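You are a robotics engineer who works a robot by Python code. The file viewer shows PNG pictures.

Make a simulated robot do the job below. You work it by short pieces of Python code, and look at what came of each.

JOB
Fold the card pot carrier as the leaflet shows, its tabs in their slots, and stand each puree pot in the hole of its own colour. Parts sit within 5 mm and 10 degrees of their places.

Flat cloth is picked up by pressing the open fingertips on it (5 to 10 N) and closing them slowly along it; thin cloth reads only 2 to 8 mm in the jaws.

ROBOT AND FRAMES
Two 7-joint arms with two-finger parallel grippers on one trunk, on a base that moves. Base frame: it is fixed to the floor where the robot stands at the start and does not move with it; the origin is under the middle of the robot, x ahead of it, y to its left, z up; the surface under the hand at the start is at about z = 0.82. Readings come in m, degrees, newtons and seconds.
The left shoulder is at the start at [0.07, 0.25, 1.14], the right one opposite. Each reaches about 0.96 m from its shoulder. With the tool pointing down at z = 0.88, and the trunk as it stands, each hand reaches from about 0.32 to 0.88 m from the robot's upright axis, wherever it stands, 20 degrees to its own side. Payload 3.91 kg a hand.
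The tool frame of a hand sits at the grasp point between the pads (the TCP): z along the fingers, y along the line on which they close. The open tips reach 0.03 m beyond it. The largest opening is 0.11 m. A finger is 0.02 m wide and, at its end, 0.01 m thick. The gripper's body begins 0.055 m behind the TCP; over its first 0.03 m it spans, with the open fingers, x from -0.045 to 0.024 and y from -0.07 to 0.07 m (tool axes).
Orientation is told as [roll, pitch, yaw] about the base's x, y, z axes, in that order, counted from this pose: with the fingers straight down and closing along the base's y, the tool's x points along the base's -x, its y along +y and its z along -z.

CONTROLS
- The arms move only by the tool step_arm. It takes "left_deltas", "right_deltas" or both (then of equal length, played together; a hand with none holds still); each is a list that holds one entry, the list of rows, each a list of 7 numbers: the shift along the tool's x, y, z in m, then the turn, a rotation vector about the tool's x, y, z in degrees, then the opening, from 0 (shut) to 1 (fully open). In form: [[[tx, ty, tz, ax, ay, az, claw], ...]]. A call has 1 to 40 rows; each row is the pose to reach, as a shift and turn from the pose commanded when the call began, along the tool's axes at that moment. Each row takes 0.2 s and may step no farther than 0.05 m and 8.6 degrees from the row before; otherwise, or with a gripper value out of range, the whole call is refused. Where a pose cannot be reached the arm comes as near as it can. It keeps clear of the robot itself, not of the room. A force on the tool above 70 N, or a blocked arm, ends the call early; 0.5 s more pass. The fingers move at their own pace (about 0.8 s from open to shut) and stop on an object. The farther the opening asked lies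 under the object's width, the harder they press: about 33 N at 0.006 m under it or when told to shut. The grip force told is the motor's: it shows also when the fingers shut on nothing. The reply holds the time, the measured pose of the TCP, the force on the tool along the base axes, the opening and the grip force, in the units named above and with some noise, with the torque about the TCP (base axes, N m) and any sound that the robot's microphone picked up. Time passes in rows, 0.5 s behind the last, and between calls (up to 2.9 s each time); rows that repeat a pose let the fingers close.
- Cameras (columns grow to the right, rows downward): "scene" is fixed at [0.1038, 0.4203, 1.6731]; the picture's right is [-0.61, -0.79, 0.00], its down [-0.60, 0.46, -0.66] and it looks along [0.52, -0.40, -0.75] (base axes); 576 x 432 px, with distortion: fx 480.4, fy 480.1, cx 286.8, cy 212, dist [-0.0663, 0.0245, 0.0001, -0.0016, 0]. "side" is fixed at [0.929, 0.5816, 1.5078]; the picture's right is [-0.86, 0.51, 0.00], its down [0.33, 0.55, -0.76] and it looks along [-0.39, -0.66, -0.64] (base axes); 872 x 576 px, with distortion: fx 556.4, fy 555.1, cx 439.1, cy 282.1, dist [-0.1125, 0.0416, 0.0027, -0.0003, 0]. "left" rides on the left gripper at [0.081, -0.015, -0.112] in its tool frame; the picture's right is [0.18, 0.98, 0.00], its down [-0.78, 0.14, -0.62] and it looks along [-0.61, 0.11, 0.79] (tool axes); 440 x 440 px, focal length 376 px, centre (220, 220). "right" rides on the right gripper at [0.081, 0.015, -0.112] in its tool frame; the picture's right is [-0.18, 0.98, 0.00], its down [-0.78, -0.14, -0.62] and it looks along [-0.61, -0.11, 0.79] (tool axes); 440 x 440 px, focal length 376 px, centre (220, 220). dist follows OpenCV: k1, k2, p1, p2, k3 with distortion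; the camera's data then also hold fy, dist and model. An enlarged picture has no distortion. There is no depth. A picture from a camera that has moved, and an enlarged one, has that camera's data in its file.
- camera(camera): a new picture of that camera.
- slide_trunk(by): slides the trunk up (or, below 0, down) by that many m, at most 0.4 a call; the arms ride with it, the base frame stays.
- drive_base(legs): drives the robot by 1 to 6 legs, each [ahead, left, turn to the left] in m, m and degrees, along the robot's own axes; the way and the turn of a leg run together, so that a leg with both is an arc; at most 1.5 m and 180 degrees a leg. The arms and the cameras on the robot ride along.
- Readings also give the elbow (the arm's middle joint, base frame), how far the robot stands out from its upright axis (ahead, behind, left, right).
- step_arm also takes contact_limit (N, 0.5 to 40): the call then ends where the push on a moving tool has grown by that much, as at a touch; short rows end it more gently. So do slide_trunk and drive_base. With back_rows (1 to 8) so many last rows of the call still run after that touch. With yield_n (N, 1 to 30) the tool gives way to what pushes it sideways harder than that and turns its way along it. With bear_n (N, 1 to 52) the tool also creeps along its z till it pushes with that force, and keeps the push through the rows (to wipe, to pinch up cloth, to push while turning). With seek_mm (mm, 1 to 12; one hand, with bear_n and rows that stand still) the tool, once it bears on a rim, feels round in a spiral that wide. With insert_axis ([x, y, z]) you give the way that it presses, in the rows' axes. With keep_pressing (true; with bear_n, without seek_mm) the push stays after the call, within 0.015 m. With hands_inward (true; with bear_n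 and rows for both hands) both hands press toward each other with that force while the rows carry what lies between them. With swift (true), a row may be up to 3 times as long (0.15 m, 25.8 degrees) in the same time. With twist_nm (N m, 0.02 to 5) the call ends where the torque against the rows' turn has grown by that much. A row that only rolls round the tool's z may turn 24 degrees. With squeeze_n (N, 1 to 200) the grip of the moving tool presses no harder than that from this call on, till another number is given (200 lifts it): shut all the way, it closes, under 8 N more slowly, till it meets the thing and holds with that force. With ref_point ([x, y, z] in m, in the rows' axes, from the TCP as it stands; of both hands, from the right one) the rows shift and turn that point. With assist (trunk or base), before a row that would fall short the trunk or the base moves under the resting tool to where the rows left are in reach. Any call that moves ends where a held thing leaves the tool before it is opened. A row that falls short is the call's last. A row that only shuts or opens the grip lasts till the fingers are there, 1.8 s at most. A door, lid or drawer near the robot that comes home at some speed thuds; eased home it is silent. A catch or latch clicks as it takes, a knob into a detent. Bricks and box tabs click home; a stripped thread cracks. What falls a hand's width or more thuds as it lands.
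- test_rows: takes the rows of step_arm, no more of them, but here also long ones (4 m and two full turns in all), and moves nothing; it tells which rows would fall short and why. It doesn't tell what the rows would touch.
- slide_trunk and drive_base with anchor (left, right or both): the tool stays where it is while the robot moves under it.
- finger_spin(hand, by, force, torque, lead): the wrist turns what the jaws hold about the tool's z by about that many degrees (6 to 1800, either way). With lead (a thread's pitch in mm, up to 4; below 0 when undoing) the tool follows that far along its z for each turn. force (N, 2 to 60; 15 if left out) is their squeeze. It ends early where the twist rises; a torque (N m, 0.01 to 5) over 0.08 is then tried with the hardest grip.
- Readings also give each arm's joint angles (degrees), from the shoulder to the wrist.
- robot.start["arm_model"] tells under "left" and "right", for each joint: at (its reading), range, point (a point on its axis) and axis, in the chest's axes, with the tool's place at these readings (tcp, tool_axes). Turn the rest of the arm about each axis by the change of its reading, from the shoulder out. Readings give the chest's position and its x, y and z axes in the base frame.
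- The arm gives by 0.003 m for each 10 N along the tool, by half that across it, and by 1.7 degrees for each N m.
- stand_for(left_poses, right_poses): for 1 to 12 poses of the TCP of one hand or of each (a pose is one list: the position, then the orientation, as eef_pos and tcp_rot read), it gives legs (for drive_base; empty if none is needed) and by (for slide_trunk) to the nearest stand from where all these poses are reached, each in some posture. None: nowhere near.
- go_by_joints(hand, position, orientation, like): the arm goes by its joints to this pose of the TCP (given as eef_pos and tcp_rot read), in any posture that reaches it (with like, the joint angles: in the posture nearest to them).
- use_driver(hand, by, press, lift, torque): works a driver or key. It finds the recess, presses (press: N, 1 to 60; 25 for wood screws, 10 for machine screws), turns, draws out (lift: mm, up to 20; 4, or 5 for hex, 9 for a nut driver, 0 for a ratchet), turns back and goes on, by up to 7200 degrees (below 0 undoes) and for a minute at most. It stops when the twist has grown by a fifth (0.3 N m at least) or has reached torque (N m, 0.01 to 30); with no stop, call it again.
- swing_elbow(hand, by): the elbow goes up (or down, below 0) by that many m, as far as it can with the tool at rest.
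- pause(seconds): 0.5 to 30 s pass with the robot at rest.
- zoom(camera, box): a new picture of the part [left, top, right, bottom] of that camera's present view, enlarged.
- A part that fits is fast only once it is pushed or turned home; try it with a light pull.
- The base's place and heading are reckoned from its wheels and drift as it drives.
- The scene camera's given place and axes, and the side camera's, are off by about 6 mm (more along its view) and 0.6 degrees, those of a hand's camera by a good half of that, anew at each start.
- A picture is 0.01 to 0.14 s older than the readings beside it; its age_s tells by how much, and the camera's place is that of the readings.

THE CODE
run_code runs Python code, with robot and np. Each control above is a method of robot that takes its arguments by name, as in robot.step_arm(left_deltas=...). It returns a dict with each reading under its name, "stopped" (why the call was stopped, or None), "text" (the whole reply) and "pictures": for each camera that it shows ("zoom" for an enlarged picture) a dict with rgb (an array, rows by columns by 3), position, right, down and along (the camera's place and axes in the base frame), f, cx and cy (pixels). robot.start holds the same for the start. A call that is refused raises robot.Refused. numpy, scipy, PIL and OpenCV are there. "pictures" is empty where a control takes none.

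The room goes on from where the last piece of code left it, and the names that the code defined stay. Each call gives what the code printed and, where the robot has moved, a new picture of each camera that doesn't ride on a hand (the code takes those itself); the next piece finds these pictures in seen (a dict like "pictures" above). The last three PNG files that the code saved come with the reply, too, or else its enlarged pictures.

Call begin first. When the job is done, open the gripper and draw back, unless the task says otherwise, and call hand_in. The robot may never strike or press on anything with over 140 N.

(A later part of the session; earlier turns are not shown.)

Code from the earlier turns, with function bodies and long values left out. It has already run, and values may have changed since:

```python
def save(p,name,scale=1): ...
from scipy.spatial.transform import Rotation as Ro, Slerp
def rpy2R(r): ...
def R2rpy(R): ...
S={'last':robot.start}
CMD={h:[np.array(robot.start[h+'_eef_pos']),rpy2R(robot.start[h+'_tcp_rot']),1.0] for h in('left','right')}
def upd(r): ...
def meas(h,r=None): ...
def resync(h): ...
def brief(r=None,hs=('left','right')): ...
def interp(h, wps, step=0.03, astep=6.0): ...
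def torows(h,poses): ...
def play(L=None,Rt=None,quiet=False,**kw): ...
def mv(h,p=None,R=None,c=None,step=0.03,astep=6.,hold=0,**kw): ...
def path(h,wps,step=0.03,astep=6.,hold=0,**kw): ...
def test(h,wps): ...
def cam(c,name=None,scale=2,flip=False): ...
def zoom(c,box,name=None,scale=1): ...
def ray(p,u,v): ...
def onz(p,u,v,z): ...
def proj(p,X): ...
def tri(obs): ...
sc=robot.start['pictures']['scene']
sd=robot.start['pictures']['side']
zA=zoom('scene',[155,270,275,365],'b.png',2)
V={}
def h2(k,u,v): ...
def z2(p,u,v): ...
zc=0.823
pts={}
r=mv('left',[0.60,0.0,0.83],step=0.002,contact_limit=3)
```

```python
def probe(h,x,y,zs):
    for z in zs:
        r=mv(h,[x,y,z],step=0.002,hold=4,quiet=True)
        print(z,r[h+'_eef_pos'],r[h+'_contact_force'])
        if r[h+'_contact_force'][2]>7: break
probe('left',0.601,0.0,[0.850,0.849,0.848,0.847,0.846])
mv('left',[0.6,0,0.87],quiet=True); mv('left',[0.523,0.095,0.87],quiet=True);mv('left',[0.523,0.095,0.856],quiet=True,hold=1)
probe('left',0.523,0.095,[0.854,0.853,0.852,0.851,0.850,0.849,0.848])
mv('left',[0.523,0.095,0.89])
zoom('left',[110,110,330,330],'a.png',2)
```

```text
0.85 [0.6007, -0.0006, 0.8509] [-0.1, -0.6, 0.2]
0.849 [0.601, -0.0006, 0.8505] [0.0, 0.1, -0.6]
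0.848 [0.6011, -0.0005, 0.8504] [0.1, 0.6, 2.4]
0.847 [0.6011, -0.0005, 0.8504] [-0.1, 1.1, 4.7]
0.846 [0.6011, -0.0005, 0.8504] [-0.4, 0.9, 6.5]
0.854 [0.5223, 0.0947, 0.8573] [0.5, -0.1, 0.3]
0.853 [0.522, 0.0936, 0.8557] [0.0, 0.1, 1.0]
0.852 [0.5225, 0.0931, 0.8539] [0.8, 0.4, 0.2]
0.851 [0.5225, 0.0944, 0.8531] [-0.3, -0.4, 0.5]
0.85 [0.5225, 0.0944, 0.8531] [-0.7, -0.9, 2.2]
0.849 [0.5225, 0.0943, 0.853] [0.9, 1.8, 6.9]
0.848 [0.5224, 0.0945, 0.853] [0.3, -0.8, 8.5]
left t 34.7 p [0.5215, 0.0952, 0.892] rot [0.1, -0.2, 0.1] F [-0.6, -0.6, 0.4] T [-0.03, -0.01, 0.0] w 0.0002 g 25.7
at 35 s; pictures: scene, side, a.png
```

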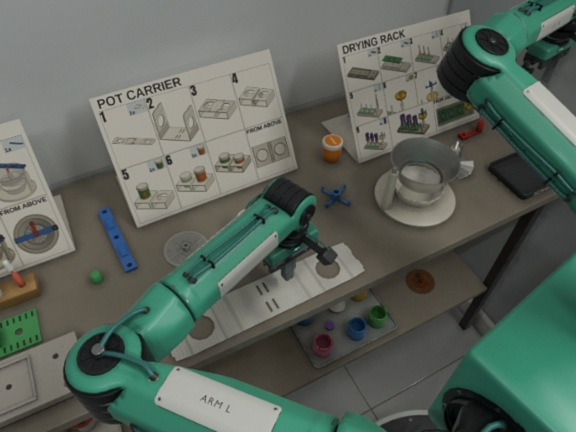

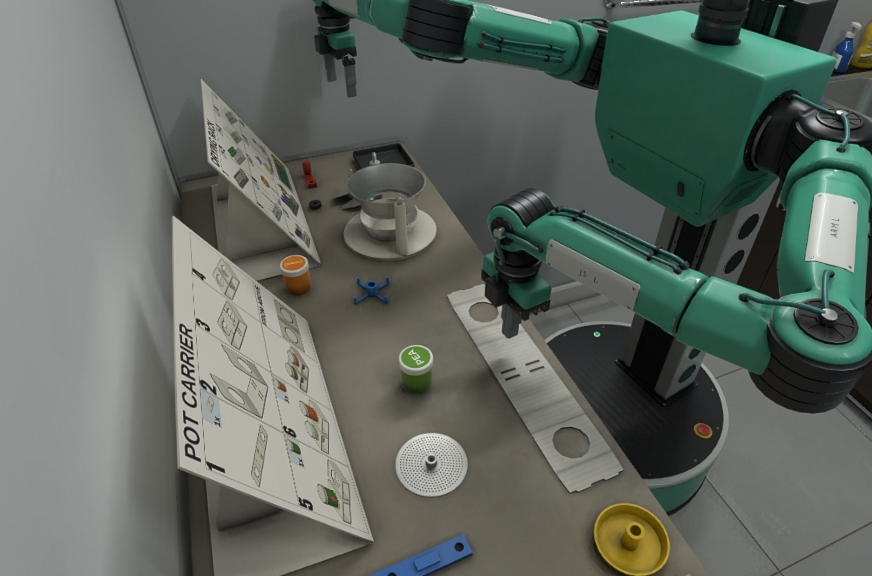

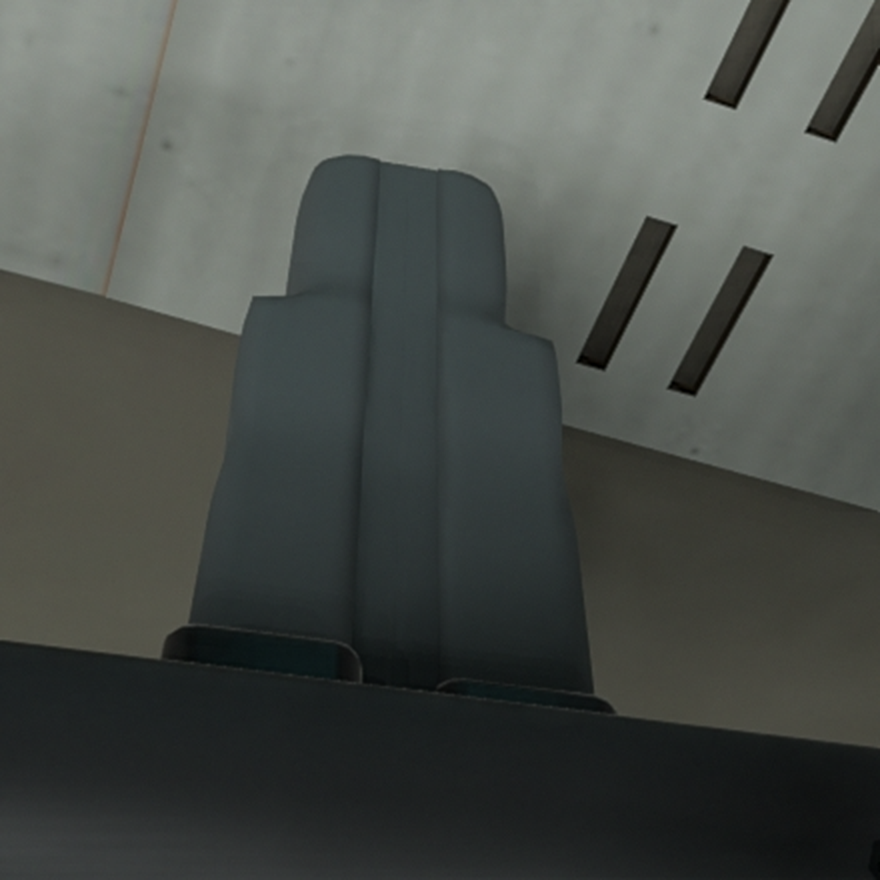

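```python
mv('left',[0.523,0.095,0.98],quiet=True)
mv('left',[0.50,0.45,1.05],[0,0,-45],1.0)
ZT=0.8204
zS1=zoom('side',[480,380,660,500],'a.png',1.5)
zS2=zoom('side',[420,270,600,390],'b.png',1.5)
print(zS1['rgb'].shape,{k:v for k,v in zS1.items() if k!='rgb'})
```

```text
left t 39.7 p [0.4982, 0.4488, 1.0479] rot [-0.2, 0.0, -44.7] F [-0.2, 0.2, 0.5] T [-0.04, -0.03, 0.01] w 0.1099 g 0.1
(577, 872, 3) {'position': array([0.929 , 0.5816, 1.5078]), 'right': array([-0.8593,  0.5115,  0.    ]), 'down': array([ 0.3295,  0.5536, -0.7649]), 'along': array([-0.3912, -0.6572, -0.6442]), 'f': 2539.8, 'cx': -178.0, 'cy': -449.3, 'age_s': 0.12}
at 40 s; pictures: scene, side, a.png, b.png
```

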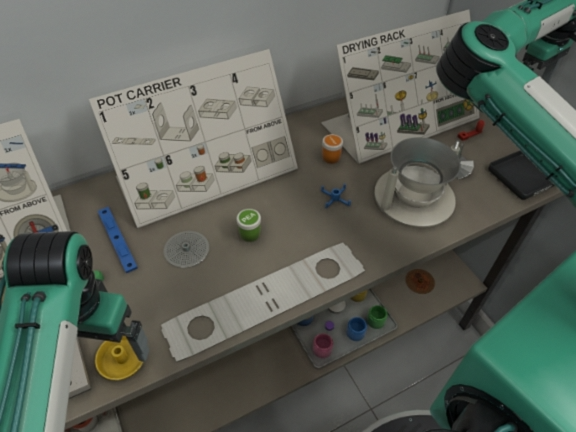

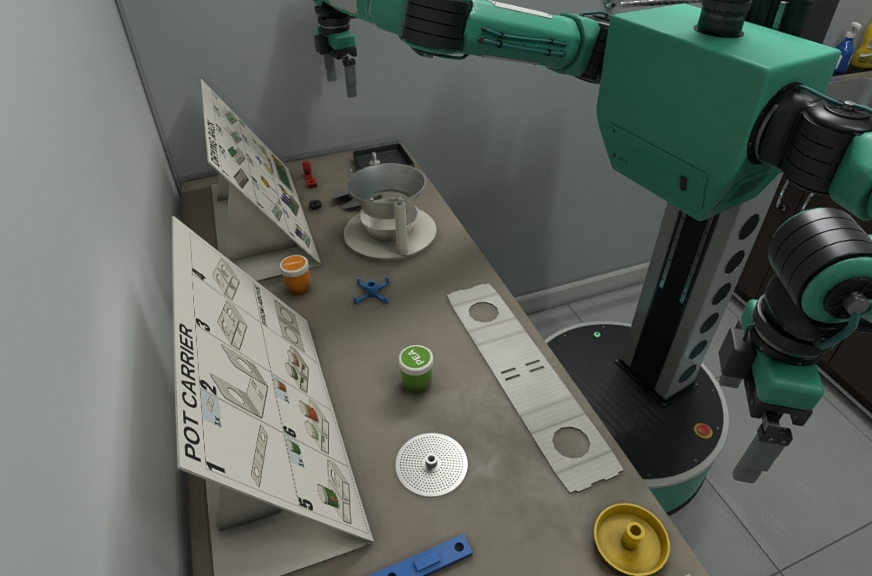

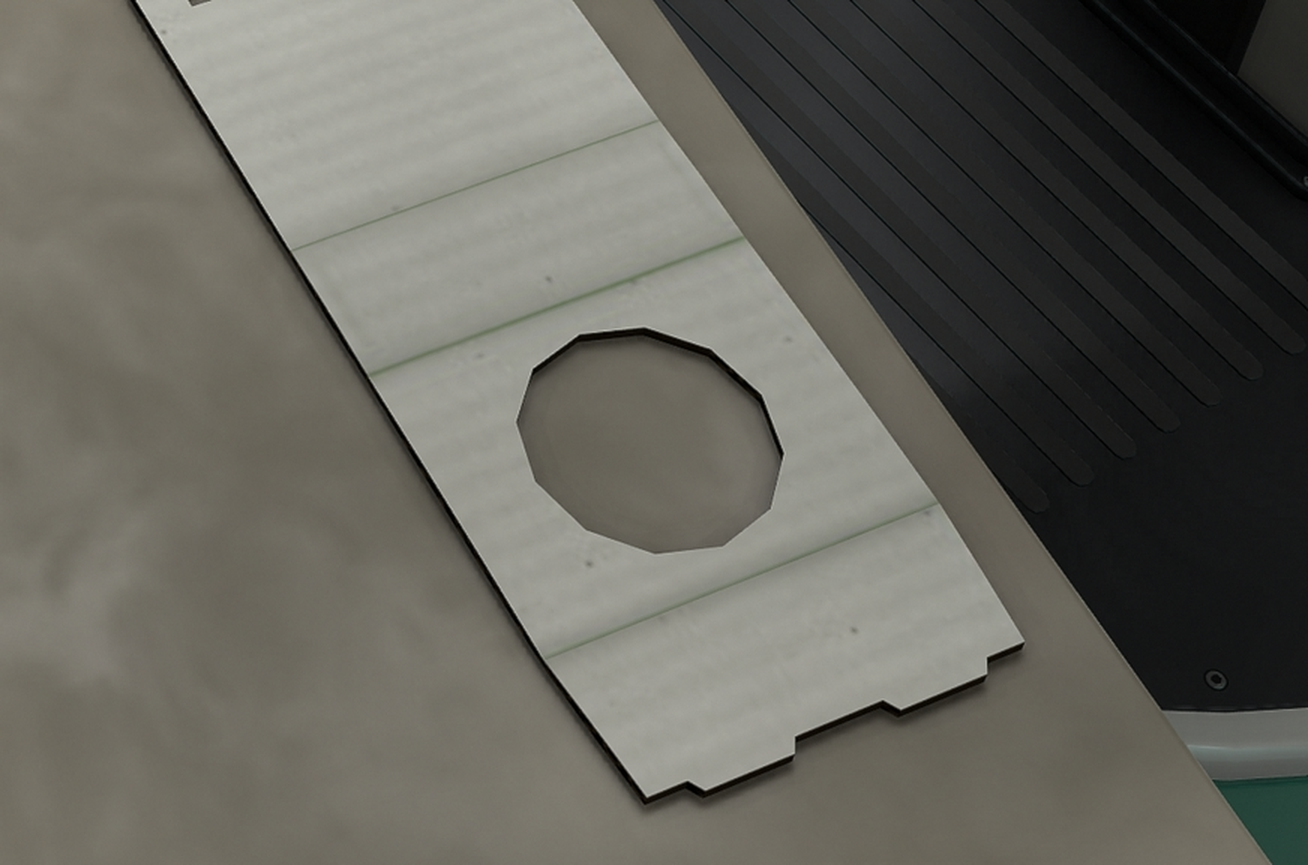

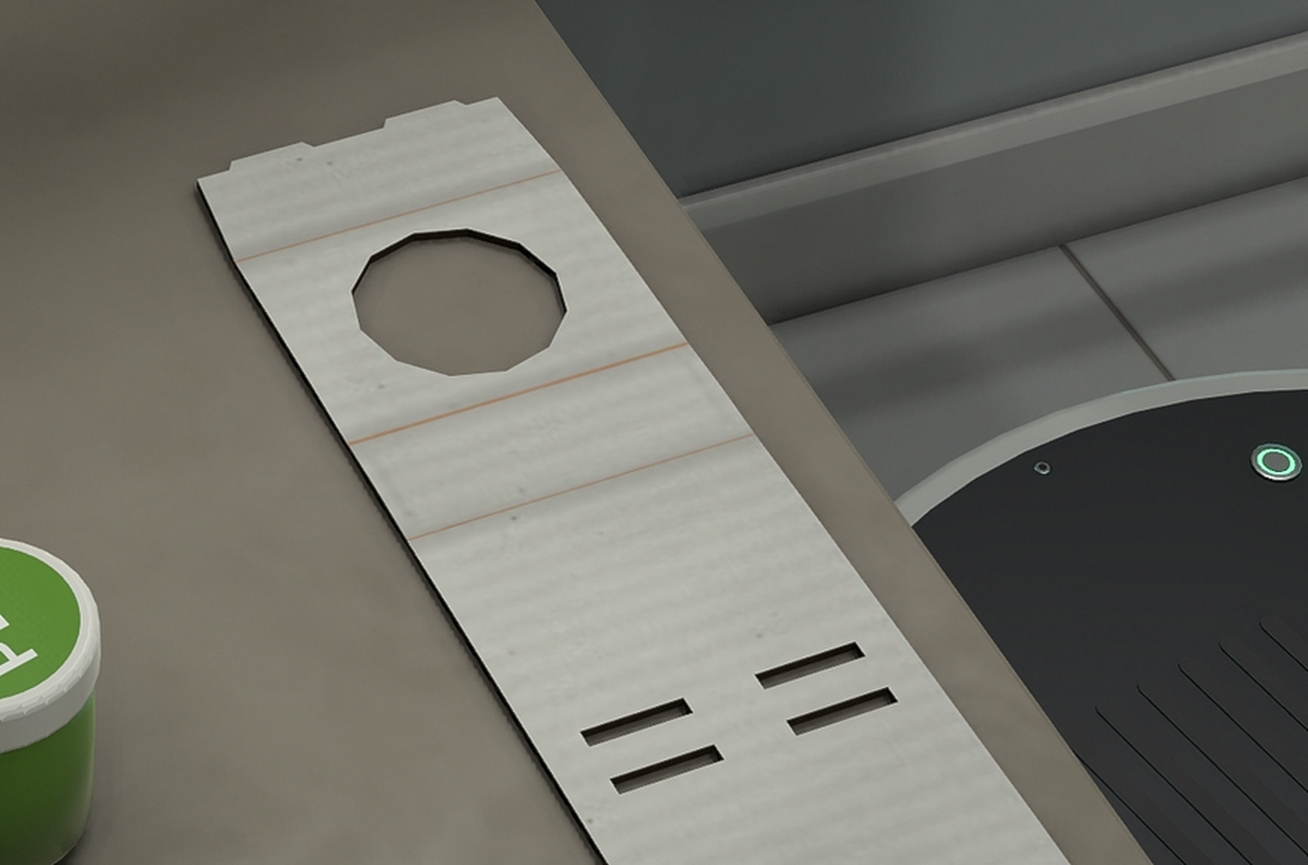

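```python
mv('left',[0.55,0.35,1.0],[0,0,-99],1.0,quiet=True)
mv('left',[0.55,0.35,0.95],hold=3)
V['L4']=cam('left','a.png')
print(S['last']['left_joint angles'],S['last']['left_elbow'])
mv('left',[0.56,0.40,1.0],quiet=True)
path('right',[([0.42,-0.45,1.09],[0,0,0],None),([0.40,-0.15,1.09],None,None),([0.44,0.02,1.0],[0,0,-9],None),([0.44,0.02,0.95],None,None)],hold=3)
print(S['last']['right_joint angles'],S['last']['right_elbow'])
V['R1']=cam('right','b.png')
mv('right',[0.49,-0.06,0.95],[0,0,81],hold=3)
print(S['last']['right_joint angles'],S['last']['right_elbow'])
V['R2']=cam('right','c.png')
```

```text
left t 43.3 p [0.5474, 0.3493, 0.9491] rot [0.0, -0.1, -98.8] F [1.0, -0.3, 0.2] T [0.0, -0.02, -0.01] w 0.1099 g 0.0
[80.2, 62.7, -79.1, 108.4, 86.4, -93.3, -53.7] [0.2676, 0.5986, 1.1231]
right t 48.3 p [0.4133, -0.363, 1.0872] rot [0.0, 0.1, 0.0] F [-0.2, 0.8, -0.8] T [-0.01, -0.02, 0.02] w 0.11 g 0.0
  >> right hand out of reach, approached as far as the arm can: row 10 (row 10: the arm would meet the robot's body; short by 0.024 m and 0.0 degrees)
[158.8, -17.8, 145.8, 126.9, -144.8, -49.9, -53.2] [0.2248, -0.138, 1.5028]
right t 52.1 p [0.4749, -0.4362, 1.0881] rot [0.1, 0.2, 90.0] F [-0.2, -0.4, 0.7] T [-0.01, 0.01, 0.06] w 0.11 g 0.0
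[147.6, -12.2, 137.2, 112.7, -142.9, -55.2, -147.7] [0.2944, -0.1803, 1.477]
at 52 s; pictures: scene, side, a.png, b.png, c.png
```

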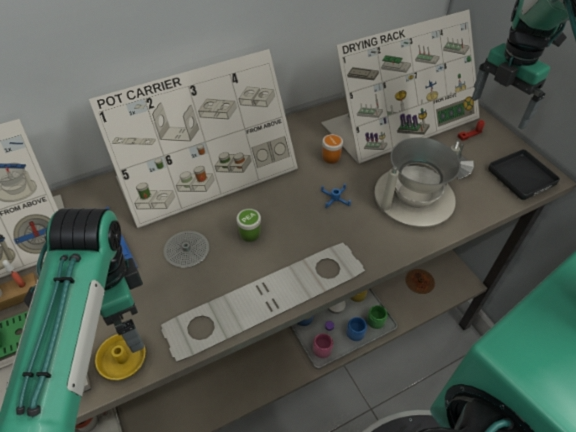

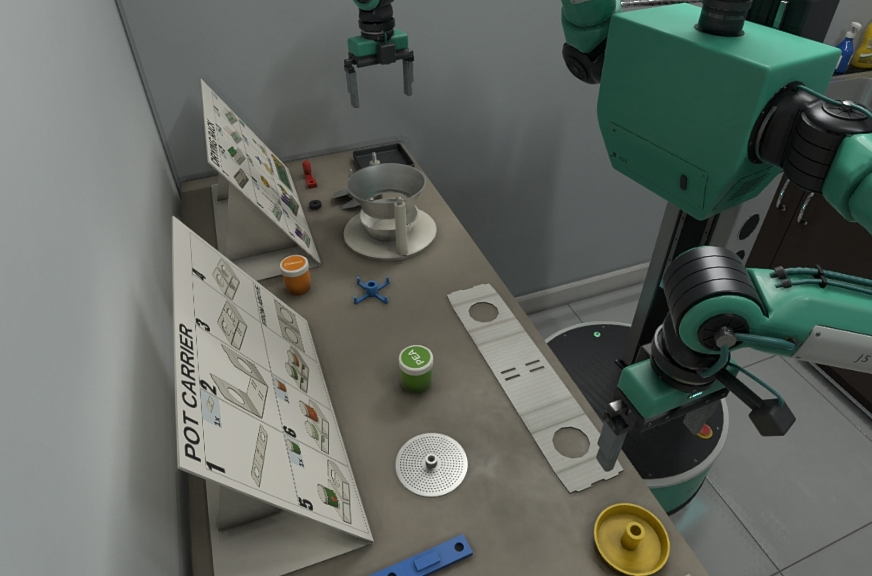

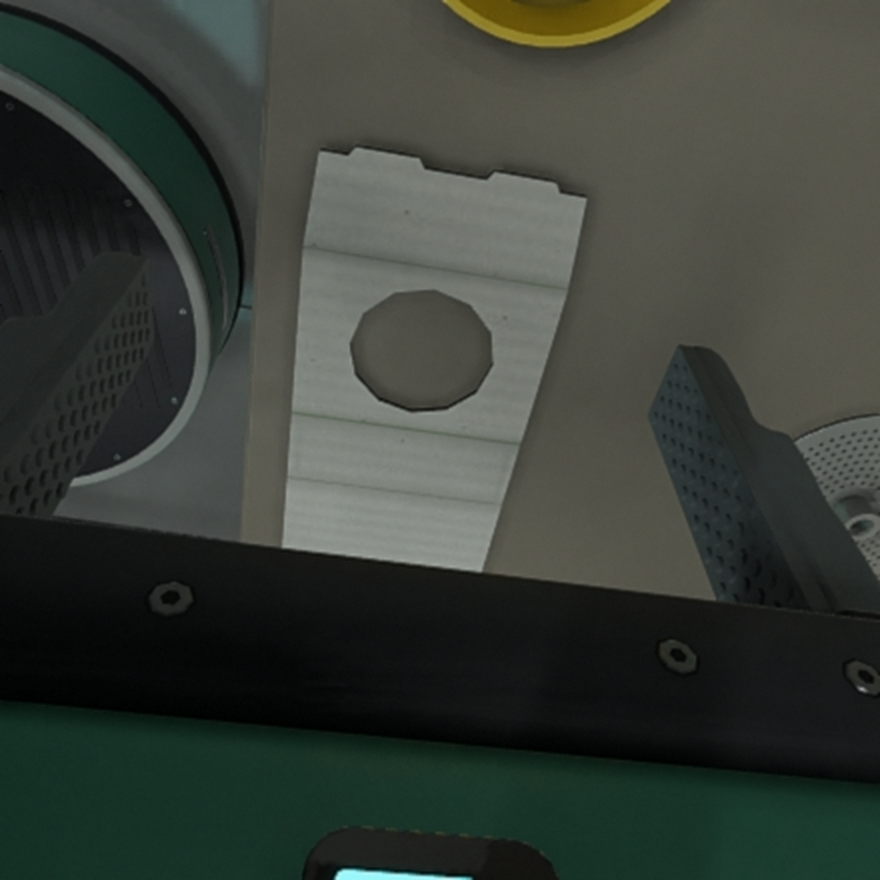

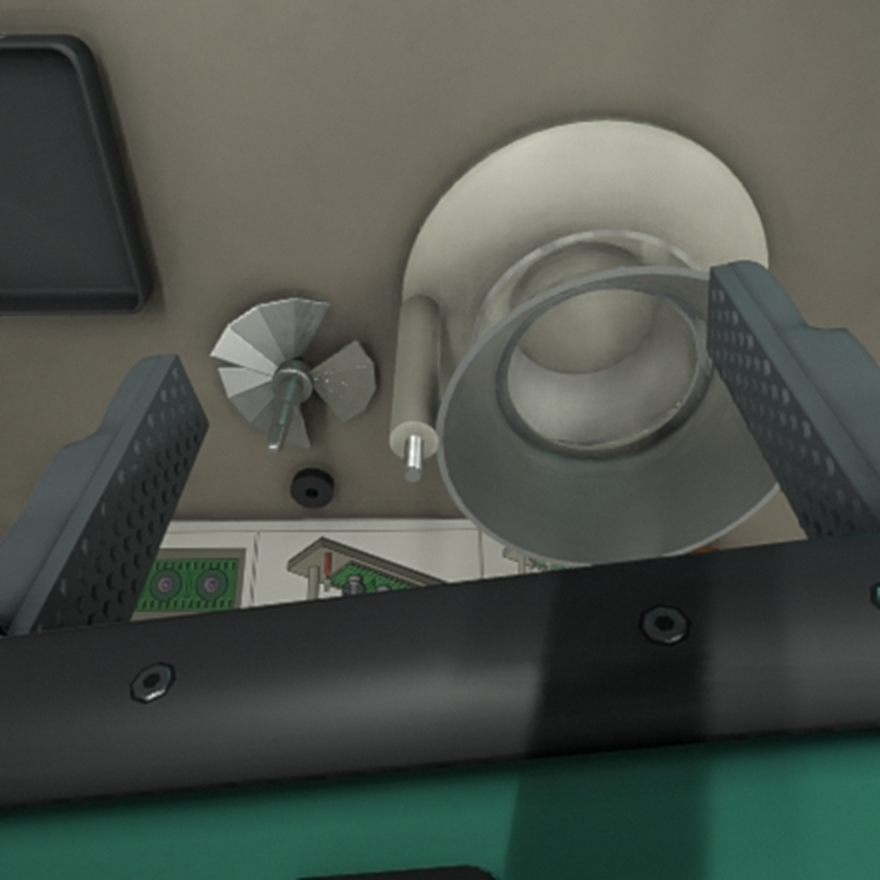

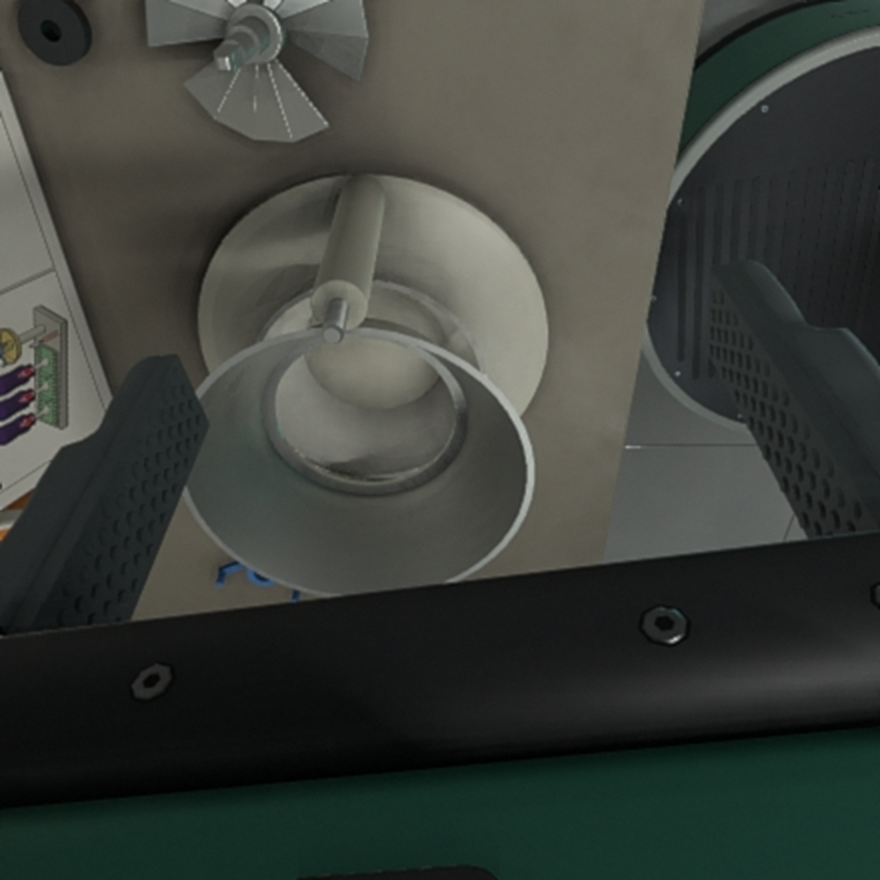

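```python
resync('right')
_play=play
class Short(Exception): pass
def play(L=None,Rt=None,quiet=False,**kw):
    P={h:x for h,x in(('left',L),('right',Rt)) if x}
    n=max(len(x) for x in P.values())
    for h in P: P[h]=list(P[h])+[P[h][-1]]*(n-len(P[h]))
    for i in range(0,n,40):
        a={h+'_deltas':[torows(h,x[i:i+40])] for h,x in P.items()}
        r=upd(robot.step_arm(**a,**kw))
        for h,x in P.items(): CMD[h]=list(x[i:i+40][-1])
        bad='out of reach' in r['text'] or 'short by' in r['text']
        if r['stopped'] or bad:
            for h in P: resync(h)
            if bad or not any(k in kw for k in('contact_limit','twist_nm')):
                brief(r,tuple(P)); raise Short(r['text'][-400:])
            break
    if not quiet: brief(r,tuple(P))
    else:
        for l in r['text'].split('\n'):
            if any(k in l.lower() for k in('sound','heard','click','thud')): print('  >>',l)
    return r
AM=robot.start['arm_model']
def fk(h,q,chest=None):
    m=AM[h]; Rr=np.eye(3); t=np.zeros(3); P=[]
    for i in range(7):
        a=np.array(m['axis'][i]);a=a/np.linalg.norm(a);p=np.array(m['point'][i])
        P.append(Rr@p+t)
        Ri=Ro.from_rotvec(a*np.radians(q[i]-m['at'][i])).as_matrix()
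        t=Rr@(p-Ri@p)+t; Rr=Rr@Ri
    cp=np.array(S['last']['chest position']) if chest is None else np.array(chest); cR=np.array(S['last']['chest axes']).T
    return cR@(Rr@np.array(m['tcp'])+t)+cp, cR@Rr@np.array(m['tool_axes']).T, [cR@p+cp for p in P]
for h in('left','right'):
    p,R,P=fk(h,S['last'][h+'_joint angles']); print(p,R2rpy(R),P[3],S['last'][h+'_eef_pos'],S['last'][h+'_tcp_rot'],S['last'][h+'_elbow'])
from scipy.optimize import least_squares
def ik(h,p,R,q0,chest=None,w=1e-4):
    rg=np.array(AM[h]['range']);q0=np.clip(q0,rg[:,0]+.01,rg[:,1]-.01)
    def f(q):
        pp,RR,_=fk(h,q,chest); return np.r_[(pp-p)*10,Ro.from_matrix(RR@R.T).as_rotvec(),(q-q0)*w]
    s=least_squares(f,q0,bounds=(rg[:,0],rg[:,1])); return s.x,np.linalg.norm(s.fun[:6])
q0=np.array(S['last']['right_joint angles'])
q1,e=ik('right',np.array([0.48,-0.2,1.10]),rpy2R([0,0,0]),np.array([88,42,-63,100,90,-110,52.]));print(q1,e)
for s in np.linspace(0,1,11):
    p,R,P=fk('right',q0+(q1-q0)*s); print(round(s,1),p,P[3],P[5],R[:,2])
print(onz(sd,700,255,0.0), onz(sd,530,312,0.0), onz(sd,400,143,0.82), onz(sd,180,190,0.82))
```

```text
[0.5547 0.399  1.0038] [  0.27    -0.1108 -98.8444] [0.2522 0.607  1.1375] [0.5582, 0.3997, 1.0005] [0.0, -0.1, -98.8] [0.2517, 0.6066, 1.1357]
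[ 0.471  -0.4359  1.0906] [-0.1609  0.0904 90.04  ] [ 0.2923 -0.1774  1.4778] [0.4749, -0.4362, 1.0881] [0.1, 0.2, 90.0] [0.2944, -0.1803, 1.477]
[  87.0236   45.4166  -63.8694  117.245    99.6278 -112.1893   73.2488] 1.4172384596444661e-05
0.0 [ 0.471  -0.4359  1.0906] [ 0.2923 -0.1774  1.4778] [ 0.4704 -0.4356  1.2806] [ 0.0028 -0.0016 -1.    ]
0.1 [ 0.4436 -0.5378  1.1077] [ 0.3244 -0.2215  1.4604] [ 0.3917 -0.5438  1.2904] [ 0.2732  0.0317 -0.9615]
0.2 [ 0.3924 -0.6527  1.1616] [ 0.3512 -0.2638  1.4369] [ 0.2931 -0.6099  1.3179] [ 0.5227 -0.2253 -0.8223]
0.3 [ 0.3088 -0.7444  1.2666] [ 0.3724 -0.3036  1.4088] [ 0.1974 -0.6275  1.3667] [ 0.5863 -0.6156 -0.5266]
0.4 [ 0.2221 -0.7628  1.4191] [ 0.3883 -0.3404  1.3769] [ 0.1279 -0.5983  1.4317] [ 0.4957 -0.866  -0.0663]
0.5 [ 0.1871 -0.6813  1.5803] [ 0.3991 -0.3745  1.342 ] [ 0.1026 -0.5316  1.4993] [ 0.4445 -0.7877  0.4266]
0.6 [ 0.2409 -0.5219  1.6818] [ 0.4047 -0.4063  1.3047] [ 0.1294 -0.4428  1.5499] [ 0.5871 -0.4162  0.6944]
0.7 [ 0.3645 -0.3463  1.6628] [ 0.4047 -0.4363  1.2654] [ 0.2025 -0.3497  1.5636] [0.8527 0.0182 0.5222]
0.8 [ 0.4869 -0.2203  1.5147] [ 0.3984 -0.4652  1.2251] [ 0.3039 -0.27    1.5256] [ 0.9634  0.2621 -0.0571]
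0.9 [ 0.5333 -0.176   1.2964] [ 0.3847 -0.4935  1.185 ] [ 0.4063 -0.2175  1.4314] [ 0.6687  0.2189 -0.7107]
1.0 [ 0.48 -0.2   1.1 ] [ 0.3628 -0.5212  1.1471] [ 0.48 -0.2   1.29] [-0.  0. -1.]
[-1.1158 -0.5126  0.    ] [-0.2022 -0.6139  0.    ] [ 0.2977 -0.6905  0.82  ] [ 0.8801 -0.7541  0.82  ]
at 52 s; pictures: none, as the robot has not moved
```

```python
def Rtool(zd,xd):
    z=np.array(zd,float);z/=np.linalg.norm(z);x=np.array(xd,float);x=x-z*(x@z);x/=np.linalg.norm(x);return np.stack([x,np.cross(z,x),z],1)
def best(h,p,R,chest,seeds):
    out=[]
    for s in seeds:
        q,e=ik(h,p,R,np.array(s,float),chest,w=1e-3)
        out.append((e>2e-3,np.abs(q-np.array(s))[:6].sum(),q,e))
    out.sort(key=lambda t:t[:2]); return out[0][2:]
for D in(0.53,0.60,0.66):
  for cz in(1.14,1.30):
    print('D',D,'cz',cz)
    ch=[0.005,0,cz]
    for nm,s,z,phi in[('flat',.146,0,0),('in50',.12,.05,50),('out45',.12,.05,-45),('mid in40',0.02,.035,40)]:
        d=np.array([0,np.sin(np.radians(phi)),-np.cos(np.radians(phi))])
        R=Rtool(d,[0,1,0.]); p=np.array([D,s,ZT+z])-0.03*d
        q,e=best('left',p,R,ch,[[80,50,-80,100,86,-93,-53],[60,30,-70,90,70,-70,-53]]); print('  ',nm,q.round(0),round(e,4))
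    for nm,s,z,pit in[('hold60',-.04,0.003,60),('front',.2,0.003,90),('front',.0,0.02,90)]:
        d=np.array([np.sin(np.radians(pit)),0,-np.cos(np.radians(pit))])
        R=Rtool(d,[-1,0,-1.]); p=np.array([D-0.033,s,ZT+z])-0.03*d
        q,e=best('left',p,R,ch,[[50,50,-60,110,20,-70,53],[20,30,-40,100,0,-50,53]]); print('  ',nm,q.round(0),round(e,4),fk('left',q,ch)[2][3])
```

```text
D 0.53 cz 1.14
   flat [ 73.  39. -84. 109.  76. -90. -21.] 0.0027
   in50 [  95.    8. -115.   92.   88. -115.   -7.] 0.0053
   out45 [ 50.  50. -57. 110.  97. -64. -44.] 0.0019
   mid in40 [  87.    0. -104.   83.   84. -115.   -7.] 0.0048
   hold60 [ 14.   4. -60. 119. -37. -89.  52.] 0.0042 [0.177  0.2582 0.7543]
   front [ -8.  38. -41. 127. -64. -52.  85.] 0.0089 [0.043  0.487  0.8185]
   front [  8.  14. -63. 116. -69. -68.  72.] 0.0066 [0.1336 0.3306 0.753 ]
D 0.53 cz 1.3
   flat [ 53.  35. -79.  97.  58. -83. -28.] 0.0026
   in50 [  71.    7. -110.   79.   65. -115.  -11.] 0.0055
   out45 [ 38.  46. -61.  98.  92. -55. -59.] 0.0029
   mid in40 [  63.   -1.  -97.   71.   56. -115.  -15.] 0.0044
   hold60 [  6.   7. -60. 101. -44. -69.  68.] 0.005 [0.1248 0.2821 0.9047]
   front [  5.  39. -65. 101. -79. -63. 114.] 0.011 [0.1074 0.4894 0.9813]
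   front [ 12.  16. -74.  93. -77. -71.  99.] 0.0091 [0.1552 0.3414 0.9196]
D 0.6 cz 1.14
   flat [ 75.  34. -84.  95.  77. -89. -30.] 0.0018
   in50 [  93.    6. -114.   79.   82. -115.  -19.] 0.0054
   out45 [ 53.  43. -55.  97.  98. -70. -50.] 0.0018
   mid in40 [  86.   -2. -102.   69.   77. -115.  -20.] 0.0049
   hold60 [ 21.   4. -56. 111. -29. -85.  53.] 0.0038 [0.2261 0.2581 0.7713]
   front [ -2.  31. -34. 120. -57. -44.  78.] 0.0091 [0.0721 0.446  0.791 ]
   front [ 14.  12. -58. 110. -63. -64.  72.] 0.0067 [0.1757 0.3189 0.76  ]
D 0.6 cz 1.3
   flat [ 56.  29. -79.  84.  62. -81. -36.] 0.0017
   in50 [  68.    4. -102.   65.   55. -115.  -25.] 0.0048
   out45 [ 42.  38. -57.  85.  94. -61. -65.] 0.0031
   mid in40 [  65.   -6.  -95.   55.   53. -110.  -27.] 0.005
   hold60 [ 13.   5. -57.  93. -39. -66.  66.] 0.0047 [0.1724 0.269  0.9134]
   front [ 11.  36. -62.  95. -76. -57. 114.] 0.0121 [0.1425 0.4703 0.9737]
   front [ 17.  14. -71.  86. -73. -66. 101.] 0.0098 [0.1938 0.3267 0.927 ]
D 0.66 cz 1.14
   flat [ 70.  28. -74.  82.  72. -94. -39.] 0.0018
   in50 [  89.    3. -110.   65.   74. -115.  -31.] 0.0057
   out45 [ 57.  36. -53.  84.  98. -74. -56.] 0.0022
   mid in40 [  83.   -6.  -99.   54.   69. -114.  -32.] 0.0059
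   hold60 [ 27.   3. -53. 103. -24. -81.  53.] 0.0034 [0.2635 0.255  0.7894]
   front [  4.  26. -31. 112. -52. -39.  73.] 0.0092 [0.1102 0.417  0.7784]
   front [ 19.  11. -56. 102. -59. -60.  74.] 0.0069 [0.2128 0.308  0.7705]
D 0.66 cz 1.3
   flat [ 59.  24. -78.  70.  64. -80. -44.] 0.0016
   in50 [  67.   -2.  -98.   48.   48. -111.  -37.] 0.0057
   out45 [ 46.  31. -55.  71.  95. -66. -71.] 0.0038
   mid in40 [  66.  -13.  -94.   34.   51. -103.  -38.] 0.0097
   hold60 [ 19.   3. -54.  85. -35. -62.  66.] 0.0046 [0.2132 0.2561 0.9261]
   front [ 16.  33. -61.  88. -74. -52. 115.] 0.0133 [0.1777 0.4513 0.9711]
   front [ 23.  12. -69.  79. -70. -62. 103.] 0.0106 [0.2293 0.311  0.9378]
at 52 s; pictures: none, as the robot has not moved
```

```python
r=upd(robot.slide_trunk(by=0.15)); print(r['stopped'],r['chest position'])
r=upd(robot.drive_base(legs=[[-0.044,0.224,0],[0,0,-9]])); print(r['text'])
resync('left');resync('right')
```

```text
None [0.0043, 0.0012, 1.2987]
t: 57.0
left_eef_pos: [0.5707, 0.5297, 1.1499]
left_tcp_rot: [0.0, -0.2, -108.0]
left_contact_force: [0.3, 0.2, 0.2]
left_torque: [-0.02, 0.01, 0.01]
left_width: 0.1099
left_grip_force: 0.1
left_joint angles: [85.1, 65.7, -77.3, 103.5, 89.9, -98.4, -61.2]
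left_elbow: [0.2968, 0.781, 1.2892]
right_eef_pos: [0.355, -0.2818, 1.2384]
right_tcp_rot: [0.0, 0.2, 80.8]
right_contact_force: [0.2, -0.1, 0.1]
right_torque: [-0.01, 0.01, -0.01]
right_width: 0.11
right_grip_force: 0.1
right_joint angles: [147.7, -12.5, 136.8, 112.6, -142.7, -55.8, -147.9]
right_elbow: [0.2166, 0.0034, 1.6227]
trunk travel left (down, up): [-0.735, 0.205]
robot x, y, heading: [-0.0463, 0.2227, -9.1]
stands out: [0.63, 0.29, 0.685, 0.542]
chest position: [-0.0411, 0.2244, 1.3005]
chest axes: [[0.9871, -0.1601, -0.0034], [0.1601, 0.9871, -0.0017], [0.0036, 0.0012, 1.0]]
at 57 s; pictures: scene, side
```

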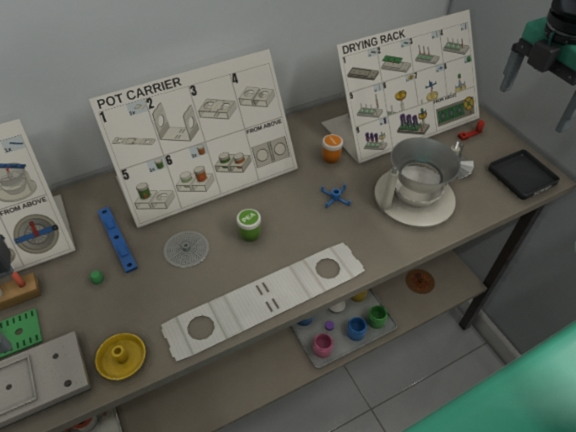

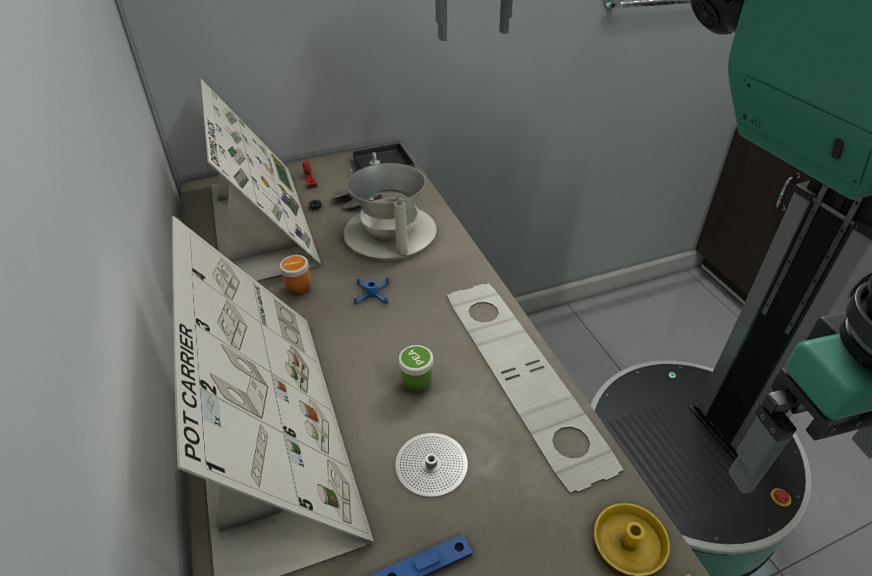

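```python
q1,e=ik('right',np.array([0.46,-0.10,1.2]),rpy2R([0,0,-9]),np.array([85,45,-70,105,90,-100,52.]));print(q1,e)
r=upd(robot.go_by_joints(hand='right',position=[0.46,-0.10,1.2],orientation=[0,0,-9],like=[float(x) for x in q1])); print(r['text'])
resync('right')
```

```text
[  86.0115   48.0579  -71.327   107.2206   92.2205 -105.728    58.831 ] 4.978118064638731e-06
Traceback (most recent call last):
  File "code14", line 3, in <module>
    r=upd(robot.go_by_joints(hand='right',position=[0.46,-0.10,1.2],orientation=[0,0,-9],like=[float(x) for x in q1])); print(r['text'])
          ~~~~~~~~~~~~~~~~~~^^^^^^^^^^^^^^^^^^^^^^^^^^^^^^^^^^^^^^^^^^^^^^^^^^^^^^^^^^^^^^^^^^^^^^^^^^^^^^^^^^^^^^^^^
Refused: it found no way there; nothing moved
at 57 s; pictures: scene, side
```

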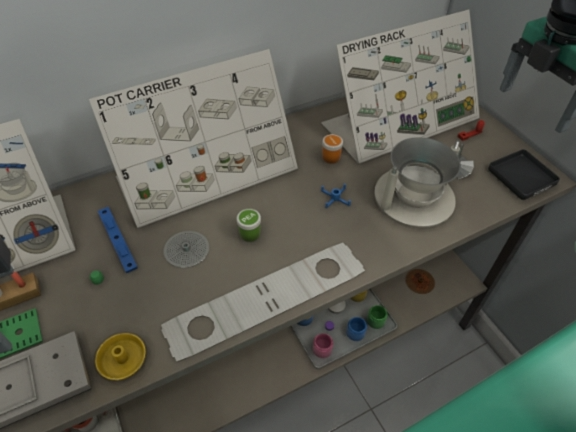

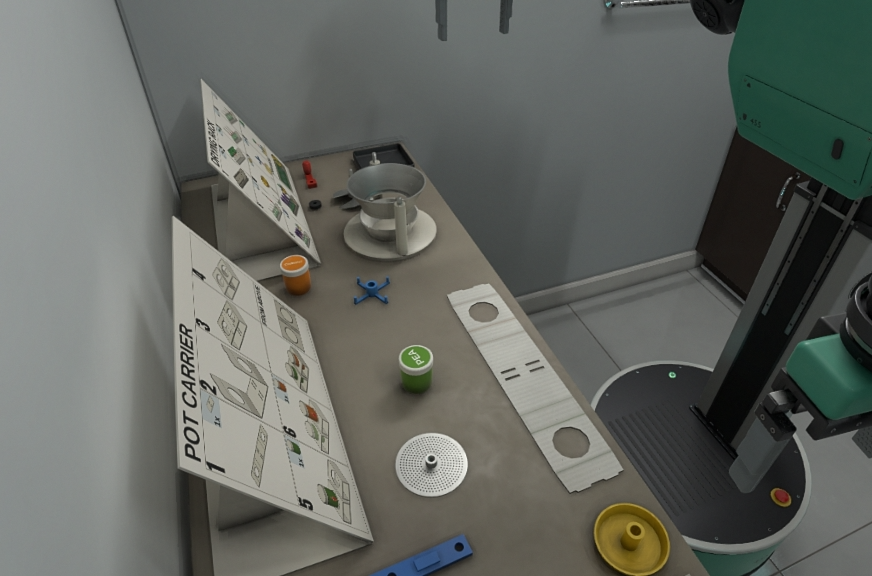

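```python
q0=np.array(S['last']['right_joint angles'])
W=[q0,np.array([125,-10,115,95,-120,-65,-110.]),np.array([100,-8,90,85,-98,-75,-80.]),np.array([70,-5,55,80,-60,-80,-50.]),np.array([52,0,25,80,-28,-85,-20.]),np.array([47,8,-5,85,5,-85,0.]),np.array([55,22,-35,92,42,-88,25.]),np.array([68,36,-58,100,70,-92,45.])]
for a,b in zip(W[:-1],W[1:]):
    for s in(0.5,1):
        p,R,P=fk('right',a+(b-a)*s); print(p,'el',P[3],'wr',P[5],R[:,2])
```

```text
[ 0.3779 -0.3463  1.2359] el [ 0.2708 -0.0161  1.5795] wr [ 0.3681 -0.3388  1.4255] [ 0.0517 -0.0391 -0.9979]
[ 0.4073 -0.4056  1.2333] el [ 0.3171 -0.0344  1.5223] wr [ 0.3898 -0.3834  1.4212] [ 0.0921 -0.1165 -0.989 ]
[ 0.4113 -0.4531  1.2202] el [ 0.3547 -0.0491  1.4499] wr [ 0.3979 -0.4144  1.4058] [ 0.0709 -0.2033 -0.9766]
[ 0.4286 -0.4841  1.2081] el [ 0.3766 -0.0603  1.3709] wr [ 0.4194 -0.4279  1.3894] [ 0.0486 -0.2956 -0.9541]
[ 0.4634 -0.5113  1.2069] el [ 0.3808 -0.0708  1.2728] wr [ 0.4413 -0.4223  1.3733] [ 0.1163 -0.4687 -0.8757]
[ 0.5281 -0.4923  1.1811] el [ 0.361  -0.0756  1.1756] wr [ 0.4862 -0.3866  1.3334] [ 0.2204 -0.5561 -0.8015]
[ 0.5812 -0.4525  1.1763] el [ 0.3368 -0.0859  1.121 ] wr [ 0.5136 -0.3453  1.3179] [ 0.3559 -0.5641 -0.7452]
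[ 0.6321 -0.3777  1.1347] el [ 0.3041 -0.0939  1.0697] wr [ 0.5436 -0.2869  1.2763] [ 0.4658 -0.4776 -0.745 ]
[ 0.6774 -0.2956  1.16  ] el [ 0.2903 -0.1149  1.0577] wr [ 0.5569 -0.2265  1.2896] [ 0.6348 -0.3639 -0.6817]
[ 0.699  -0.1894  1.145 ] el [ 0.2743 -0.1352  1.046 ] wr [ 0.5645 -0.1571  1.2753] [ 0.708  -0.1697 -0.6856]
[ 0.694  -0.1045  1.1706] el [ 0.2773 -0.1792  1.0721] wr [ 0.558  -0.1085  1.3034] [ 0.7154  0.0208 -0.6985]
[ 0.6574 -0.0361  1.1486] el [ 0.2737 -0.2214  1.1001] wr [ 0.5461 -0.0683  1.2992] [ 0.5857  0.1697 -0.7926]
[ 0.615  -0.0208  1.1485] el [ 0.2704 -0.2633  1.1437] wr [ 0.5279 -0.0577  1.3132] [ 0.4588  0.1941 -0.8671]
[ 0.5614 -0.027   1.1328] el [ 0.2571 -0.3018  1.1869] wr [ 0.5085 -0.0601  1.3122] [ 0.2788  0.1743 -0.9444]
at 57 s; pictures: none, as the robot has not moved
```

```python
print(tri([(sc,269,51),(sd,173,216)]),tri([(sc,337,43),(sd,207,162)]))
for q in W[1:]:
    p,R,P=fk('right',q)
    r=upd(robot.go_by_joints(hand='right',position=[float(x) for x in p],orientation=[float(x) for x in R2rpy(R)],like=[float(x) for x in q]))
    print(r['stopped'],r['right_joint angles'],r['right_eef_pos'],r['t'])
    if r['stopped']: break
resync('right')
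```

```text
(array([ 0.9218, -0.1534,  1.094 ]), [np.float64(0.00014626664802700766), np.float64(0.00014626664802702683)]) (array([ 0.8453, -0.2921,  1.0974]), [np.float64(0.0037621385858324814), np.float64(0.003762138585832478)])
None [124.0, -11.1, 112.7, 96.2, -118.0, -66.3, -111.5] [0.408, -0.4045, 1.234] 58.7
None [100.9, -8.0, 90.5, 85.7, -98.5, -74.8, -80.5] [0.4298, -0.4856, 1.2072] 60.3
None [79.8, -9.8, 69.4, 80.9, -71.3, -70.5, -55.8] [0.5301, -0.4934, 1.1806] 62.4
None [65.2, -16.6, 54.1, 80.9, -49.8, -70.8, -38.3] [0.6347, -0.3766, 1.1302] 63.6
None [65.2, 38.7, -54.8, 86.4, 37.4, -71.4, 35.8] [0.6999, -0.1894, 1.1424] 67.9
None [67.2, 32.9, -56.0, 93.3, 55.0, -76.5, 36.6] [0.6569, -0.037, 1.1475] 69.2
None [66.5, 35.6, -55.9, 100.9, 68.7, -93.3, 44.9] [0.5632, -0.0267, 1.1291] 70.2
at 70 s; pictures: scene, side
```

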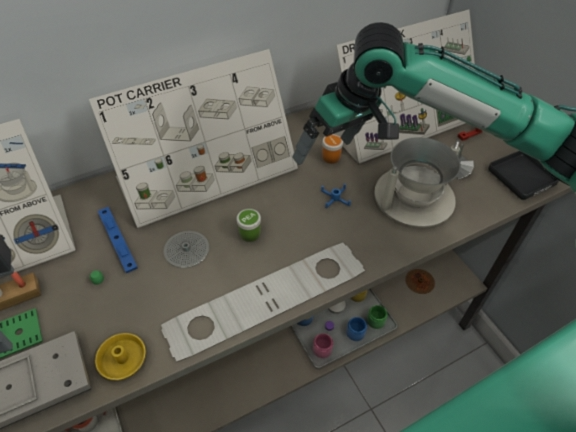

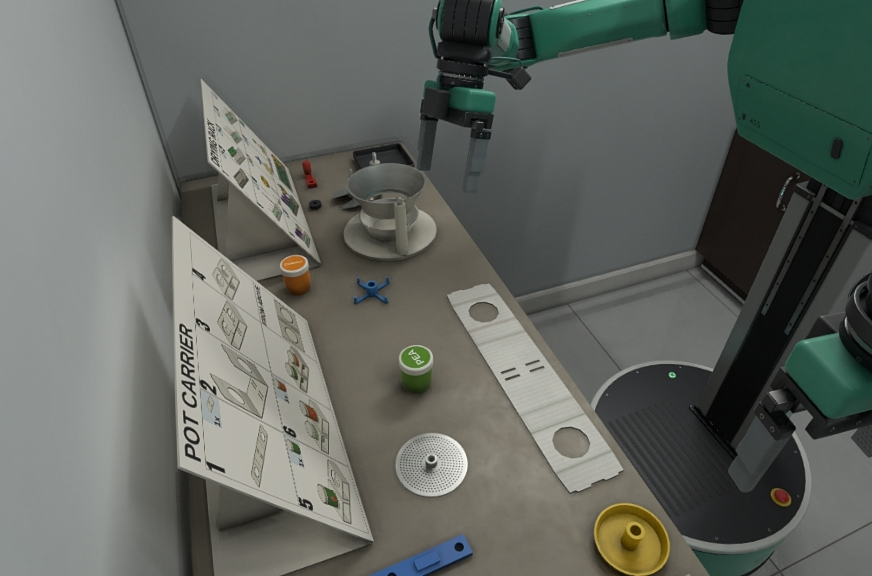

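```python
V={}
def shot(h,key,name=None):
    p=cam(h,name); p['hand']=h; p['tp'],p['tR']=meas(h); V[key]=p; return p
mv('right',[0.44,0.02,1.05],[0,0,-9],quiet=True)
mv('right',[0.44,0.03,0.95],hold=3); shot('right','R1','a.png')
mv('right',[0.455,0.14,0.95],hold=3); shot('right','R2')
mv('right',[0.49,0.07,0.95],[0,0,81],hold=3); shot('right','R3','b.png')
mv('right',[0.485,-0.06,0.95],hold=3); shot('right','R4')
print(S['last']['right_joint angles'],S['last']['right_elbow'])
mv('right',[0.44,-0.10,1.0],[0,0,-9],quiet=True)
mv('left',[0.55,0.35,1.10],[0,0,-99],quiet=True)
mv('left',[0.55,0.35,0.95],hold=3); shot('left','L1')
mv('left',[0.53,0.21,0.95],hold=3); shot('left','L2','c.png')
mv('left',[0.46,0.16,0.95],[0,0,-9],hold=3); shot('left','L3')
mv('left',[0.475,0.29,0.95],hold=3); shot('left','L4')
mv('left',[0.475,0.45,1.0],quiet=True)
```

```text
right t 73.4 p [0.4405, 0.0297, 0.9512] rot [0.0, 0.4, -8.8] F [-0.1, 0.0, 0.1] T [-0.02, 0.0, -0.02] w 0.11 g 0.1
right t 74.9 p [0.4558, 0.139, 0.9524] rot [0.0, 0.4, -8.8] F [0.5, -0.3, 0.2] T [-0.01, 0.03, 0.0] w 0.11 g 0.0
right t 78.6 p [0.4906, 0.0703, 0.9513] rot [0.2, 0.0, 81.2] F [-0.9, -0.2, -0.3] T [0.0, -0.05, -0.03] w 0.11 g 0.1
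right t 80.3 p [0.4855, -0.0604, 0.9512] rot [0.2, 0.0, 81.1] F [0.5, 0.1, -0.4] T [0.01, 0.01, 0.03] w 0.11 g 0.0
[69.5, 41.8, -85.8, 100.7, 73.2, -83.4, -30.9] [0.2336, -0.3269, 1.1916]
left t 87.6 p [0.5509, 0.349, 0.9517] rot [-0.1, 0.1, -99.1] F [0.1, 0.1, 0.2] T [0.03, -0.01, -0.02] w 0.1099 g 0.1
left t 89.3 p [0.5324, 0.2084, 0.9505] rot [-0.1, 0.1, -99.0] F [0.9, 0.4, 0.4] T [0.0, 0.0, 0.02] w 0.1099 g 0.1
left t 93.1 p [0.4609, 0.1581, 0.9509] rot [0.2, -0.2, -9.1] F [-0.5, 0.8, -0.2] T [-0.01, 0.01, 0.0] w 0.1099 g 0.1
left t 94.8 p [0.474, 0.2893, 0.9513] rot [0.2, -0.2, -9.1] F [0.4, -0.2, -0.4] T [0.02, 0.0, 0.0] w 0.1099 g 0.1
at 97 s; pictures: scene, side, a.png, b.png, c.png
```

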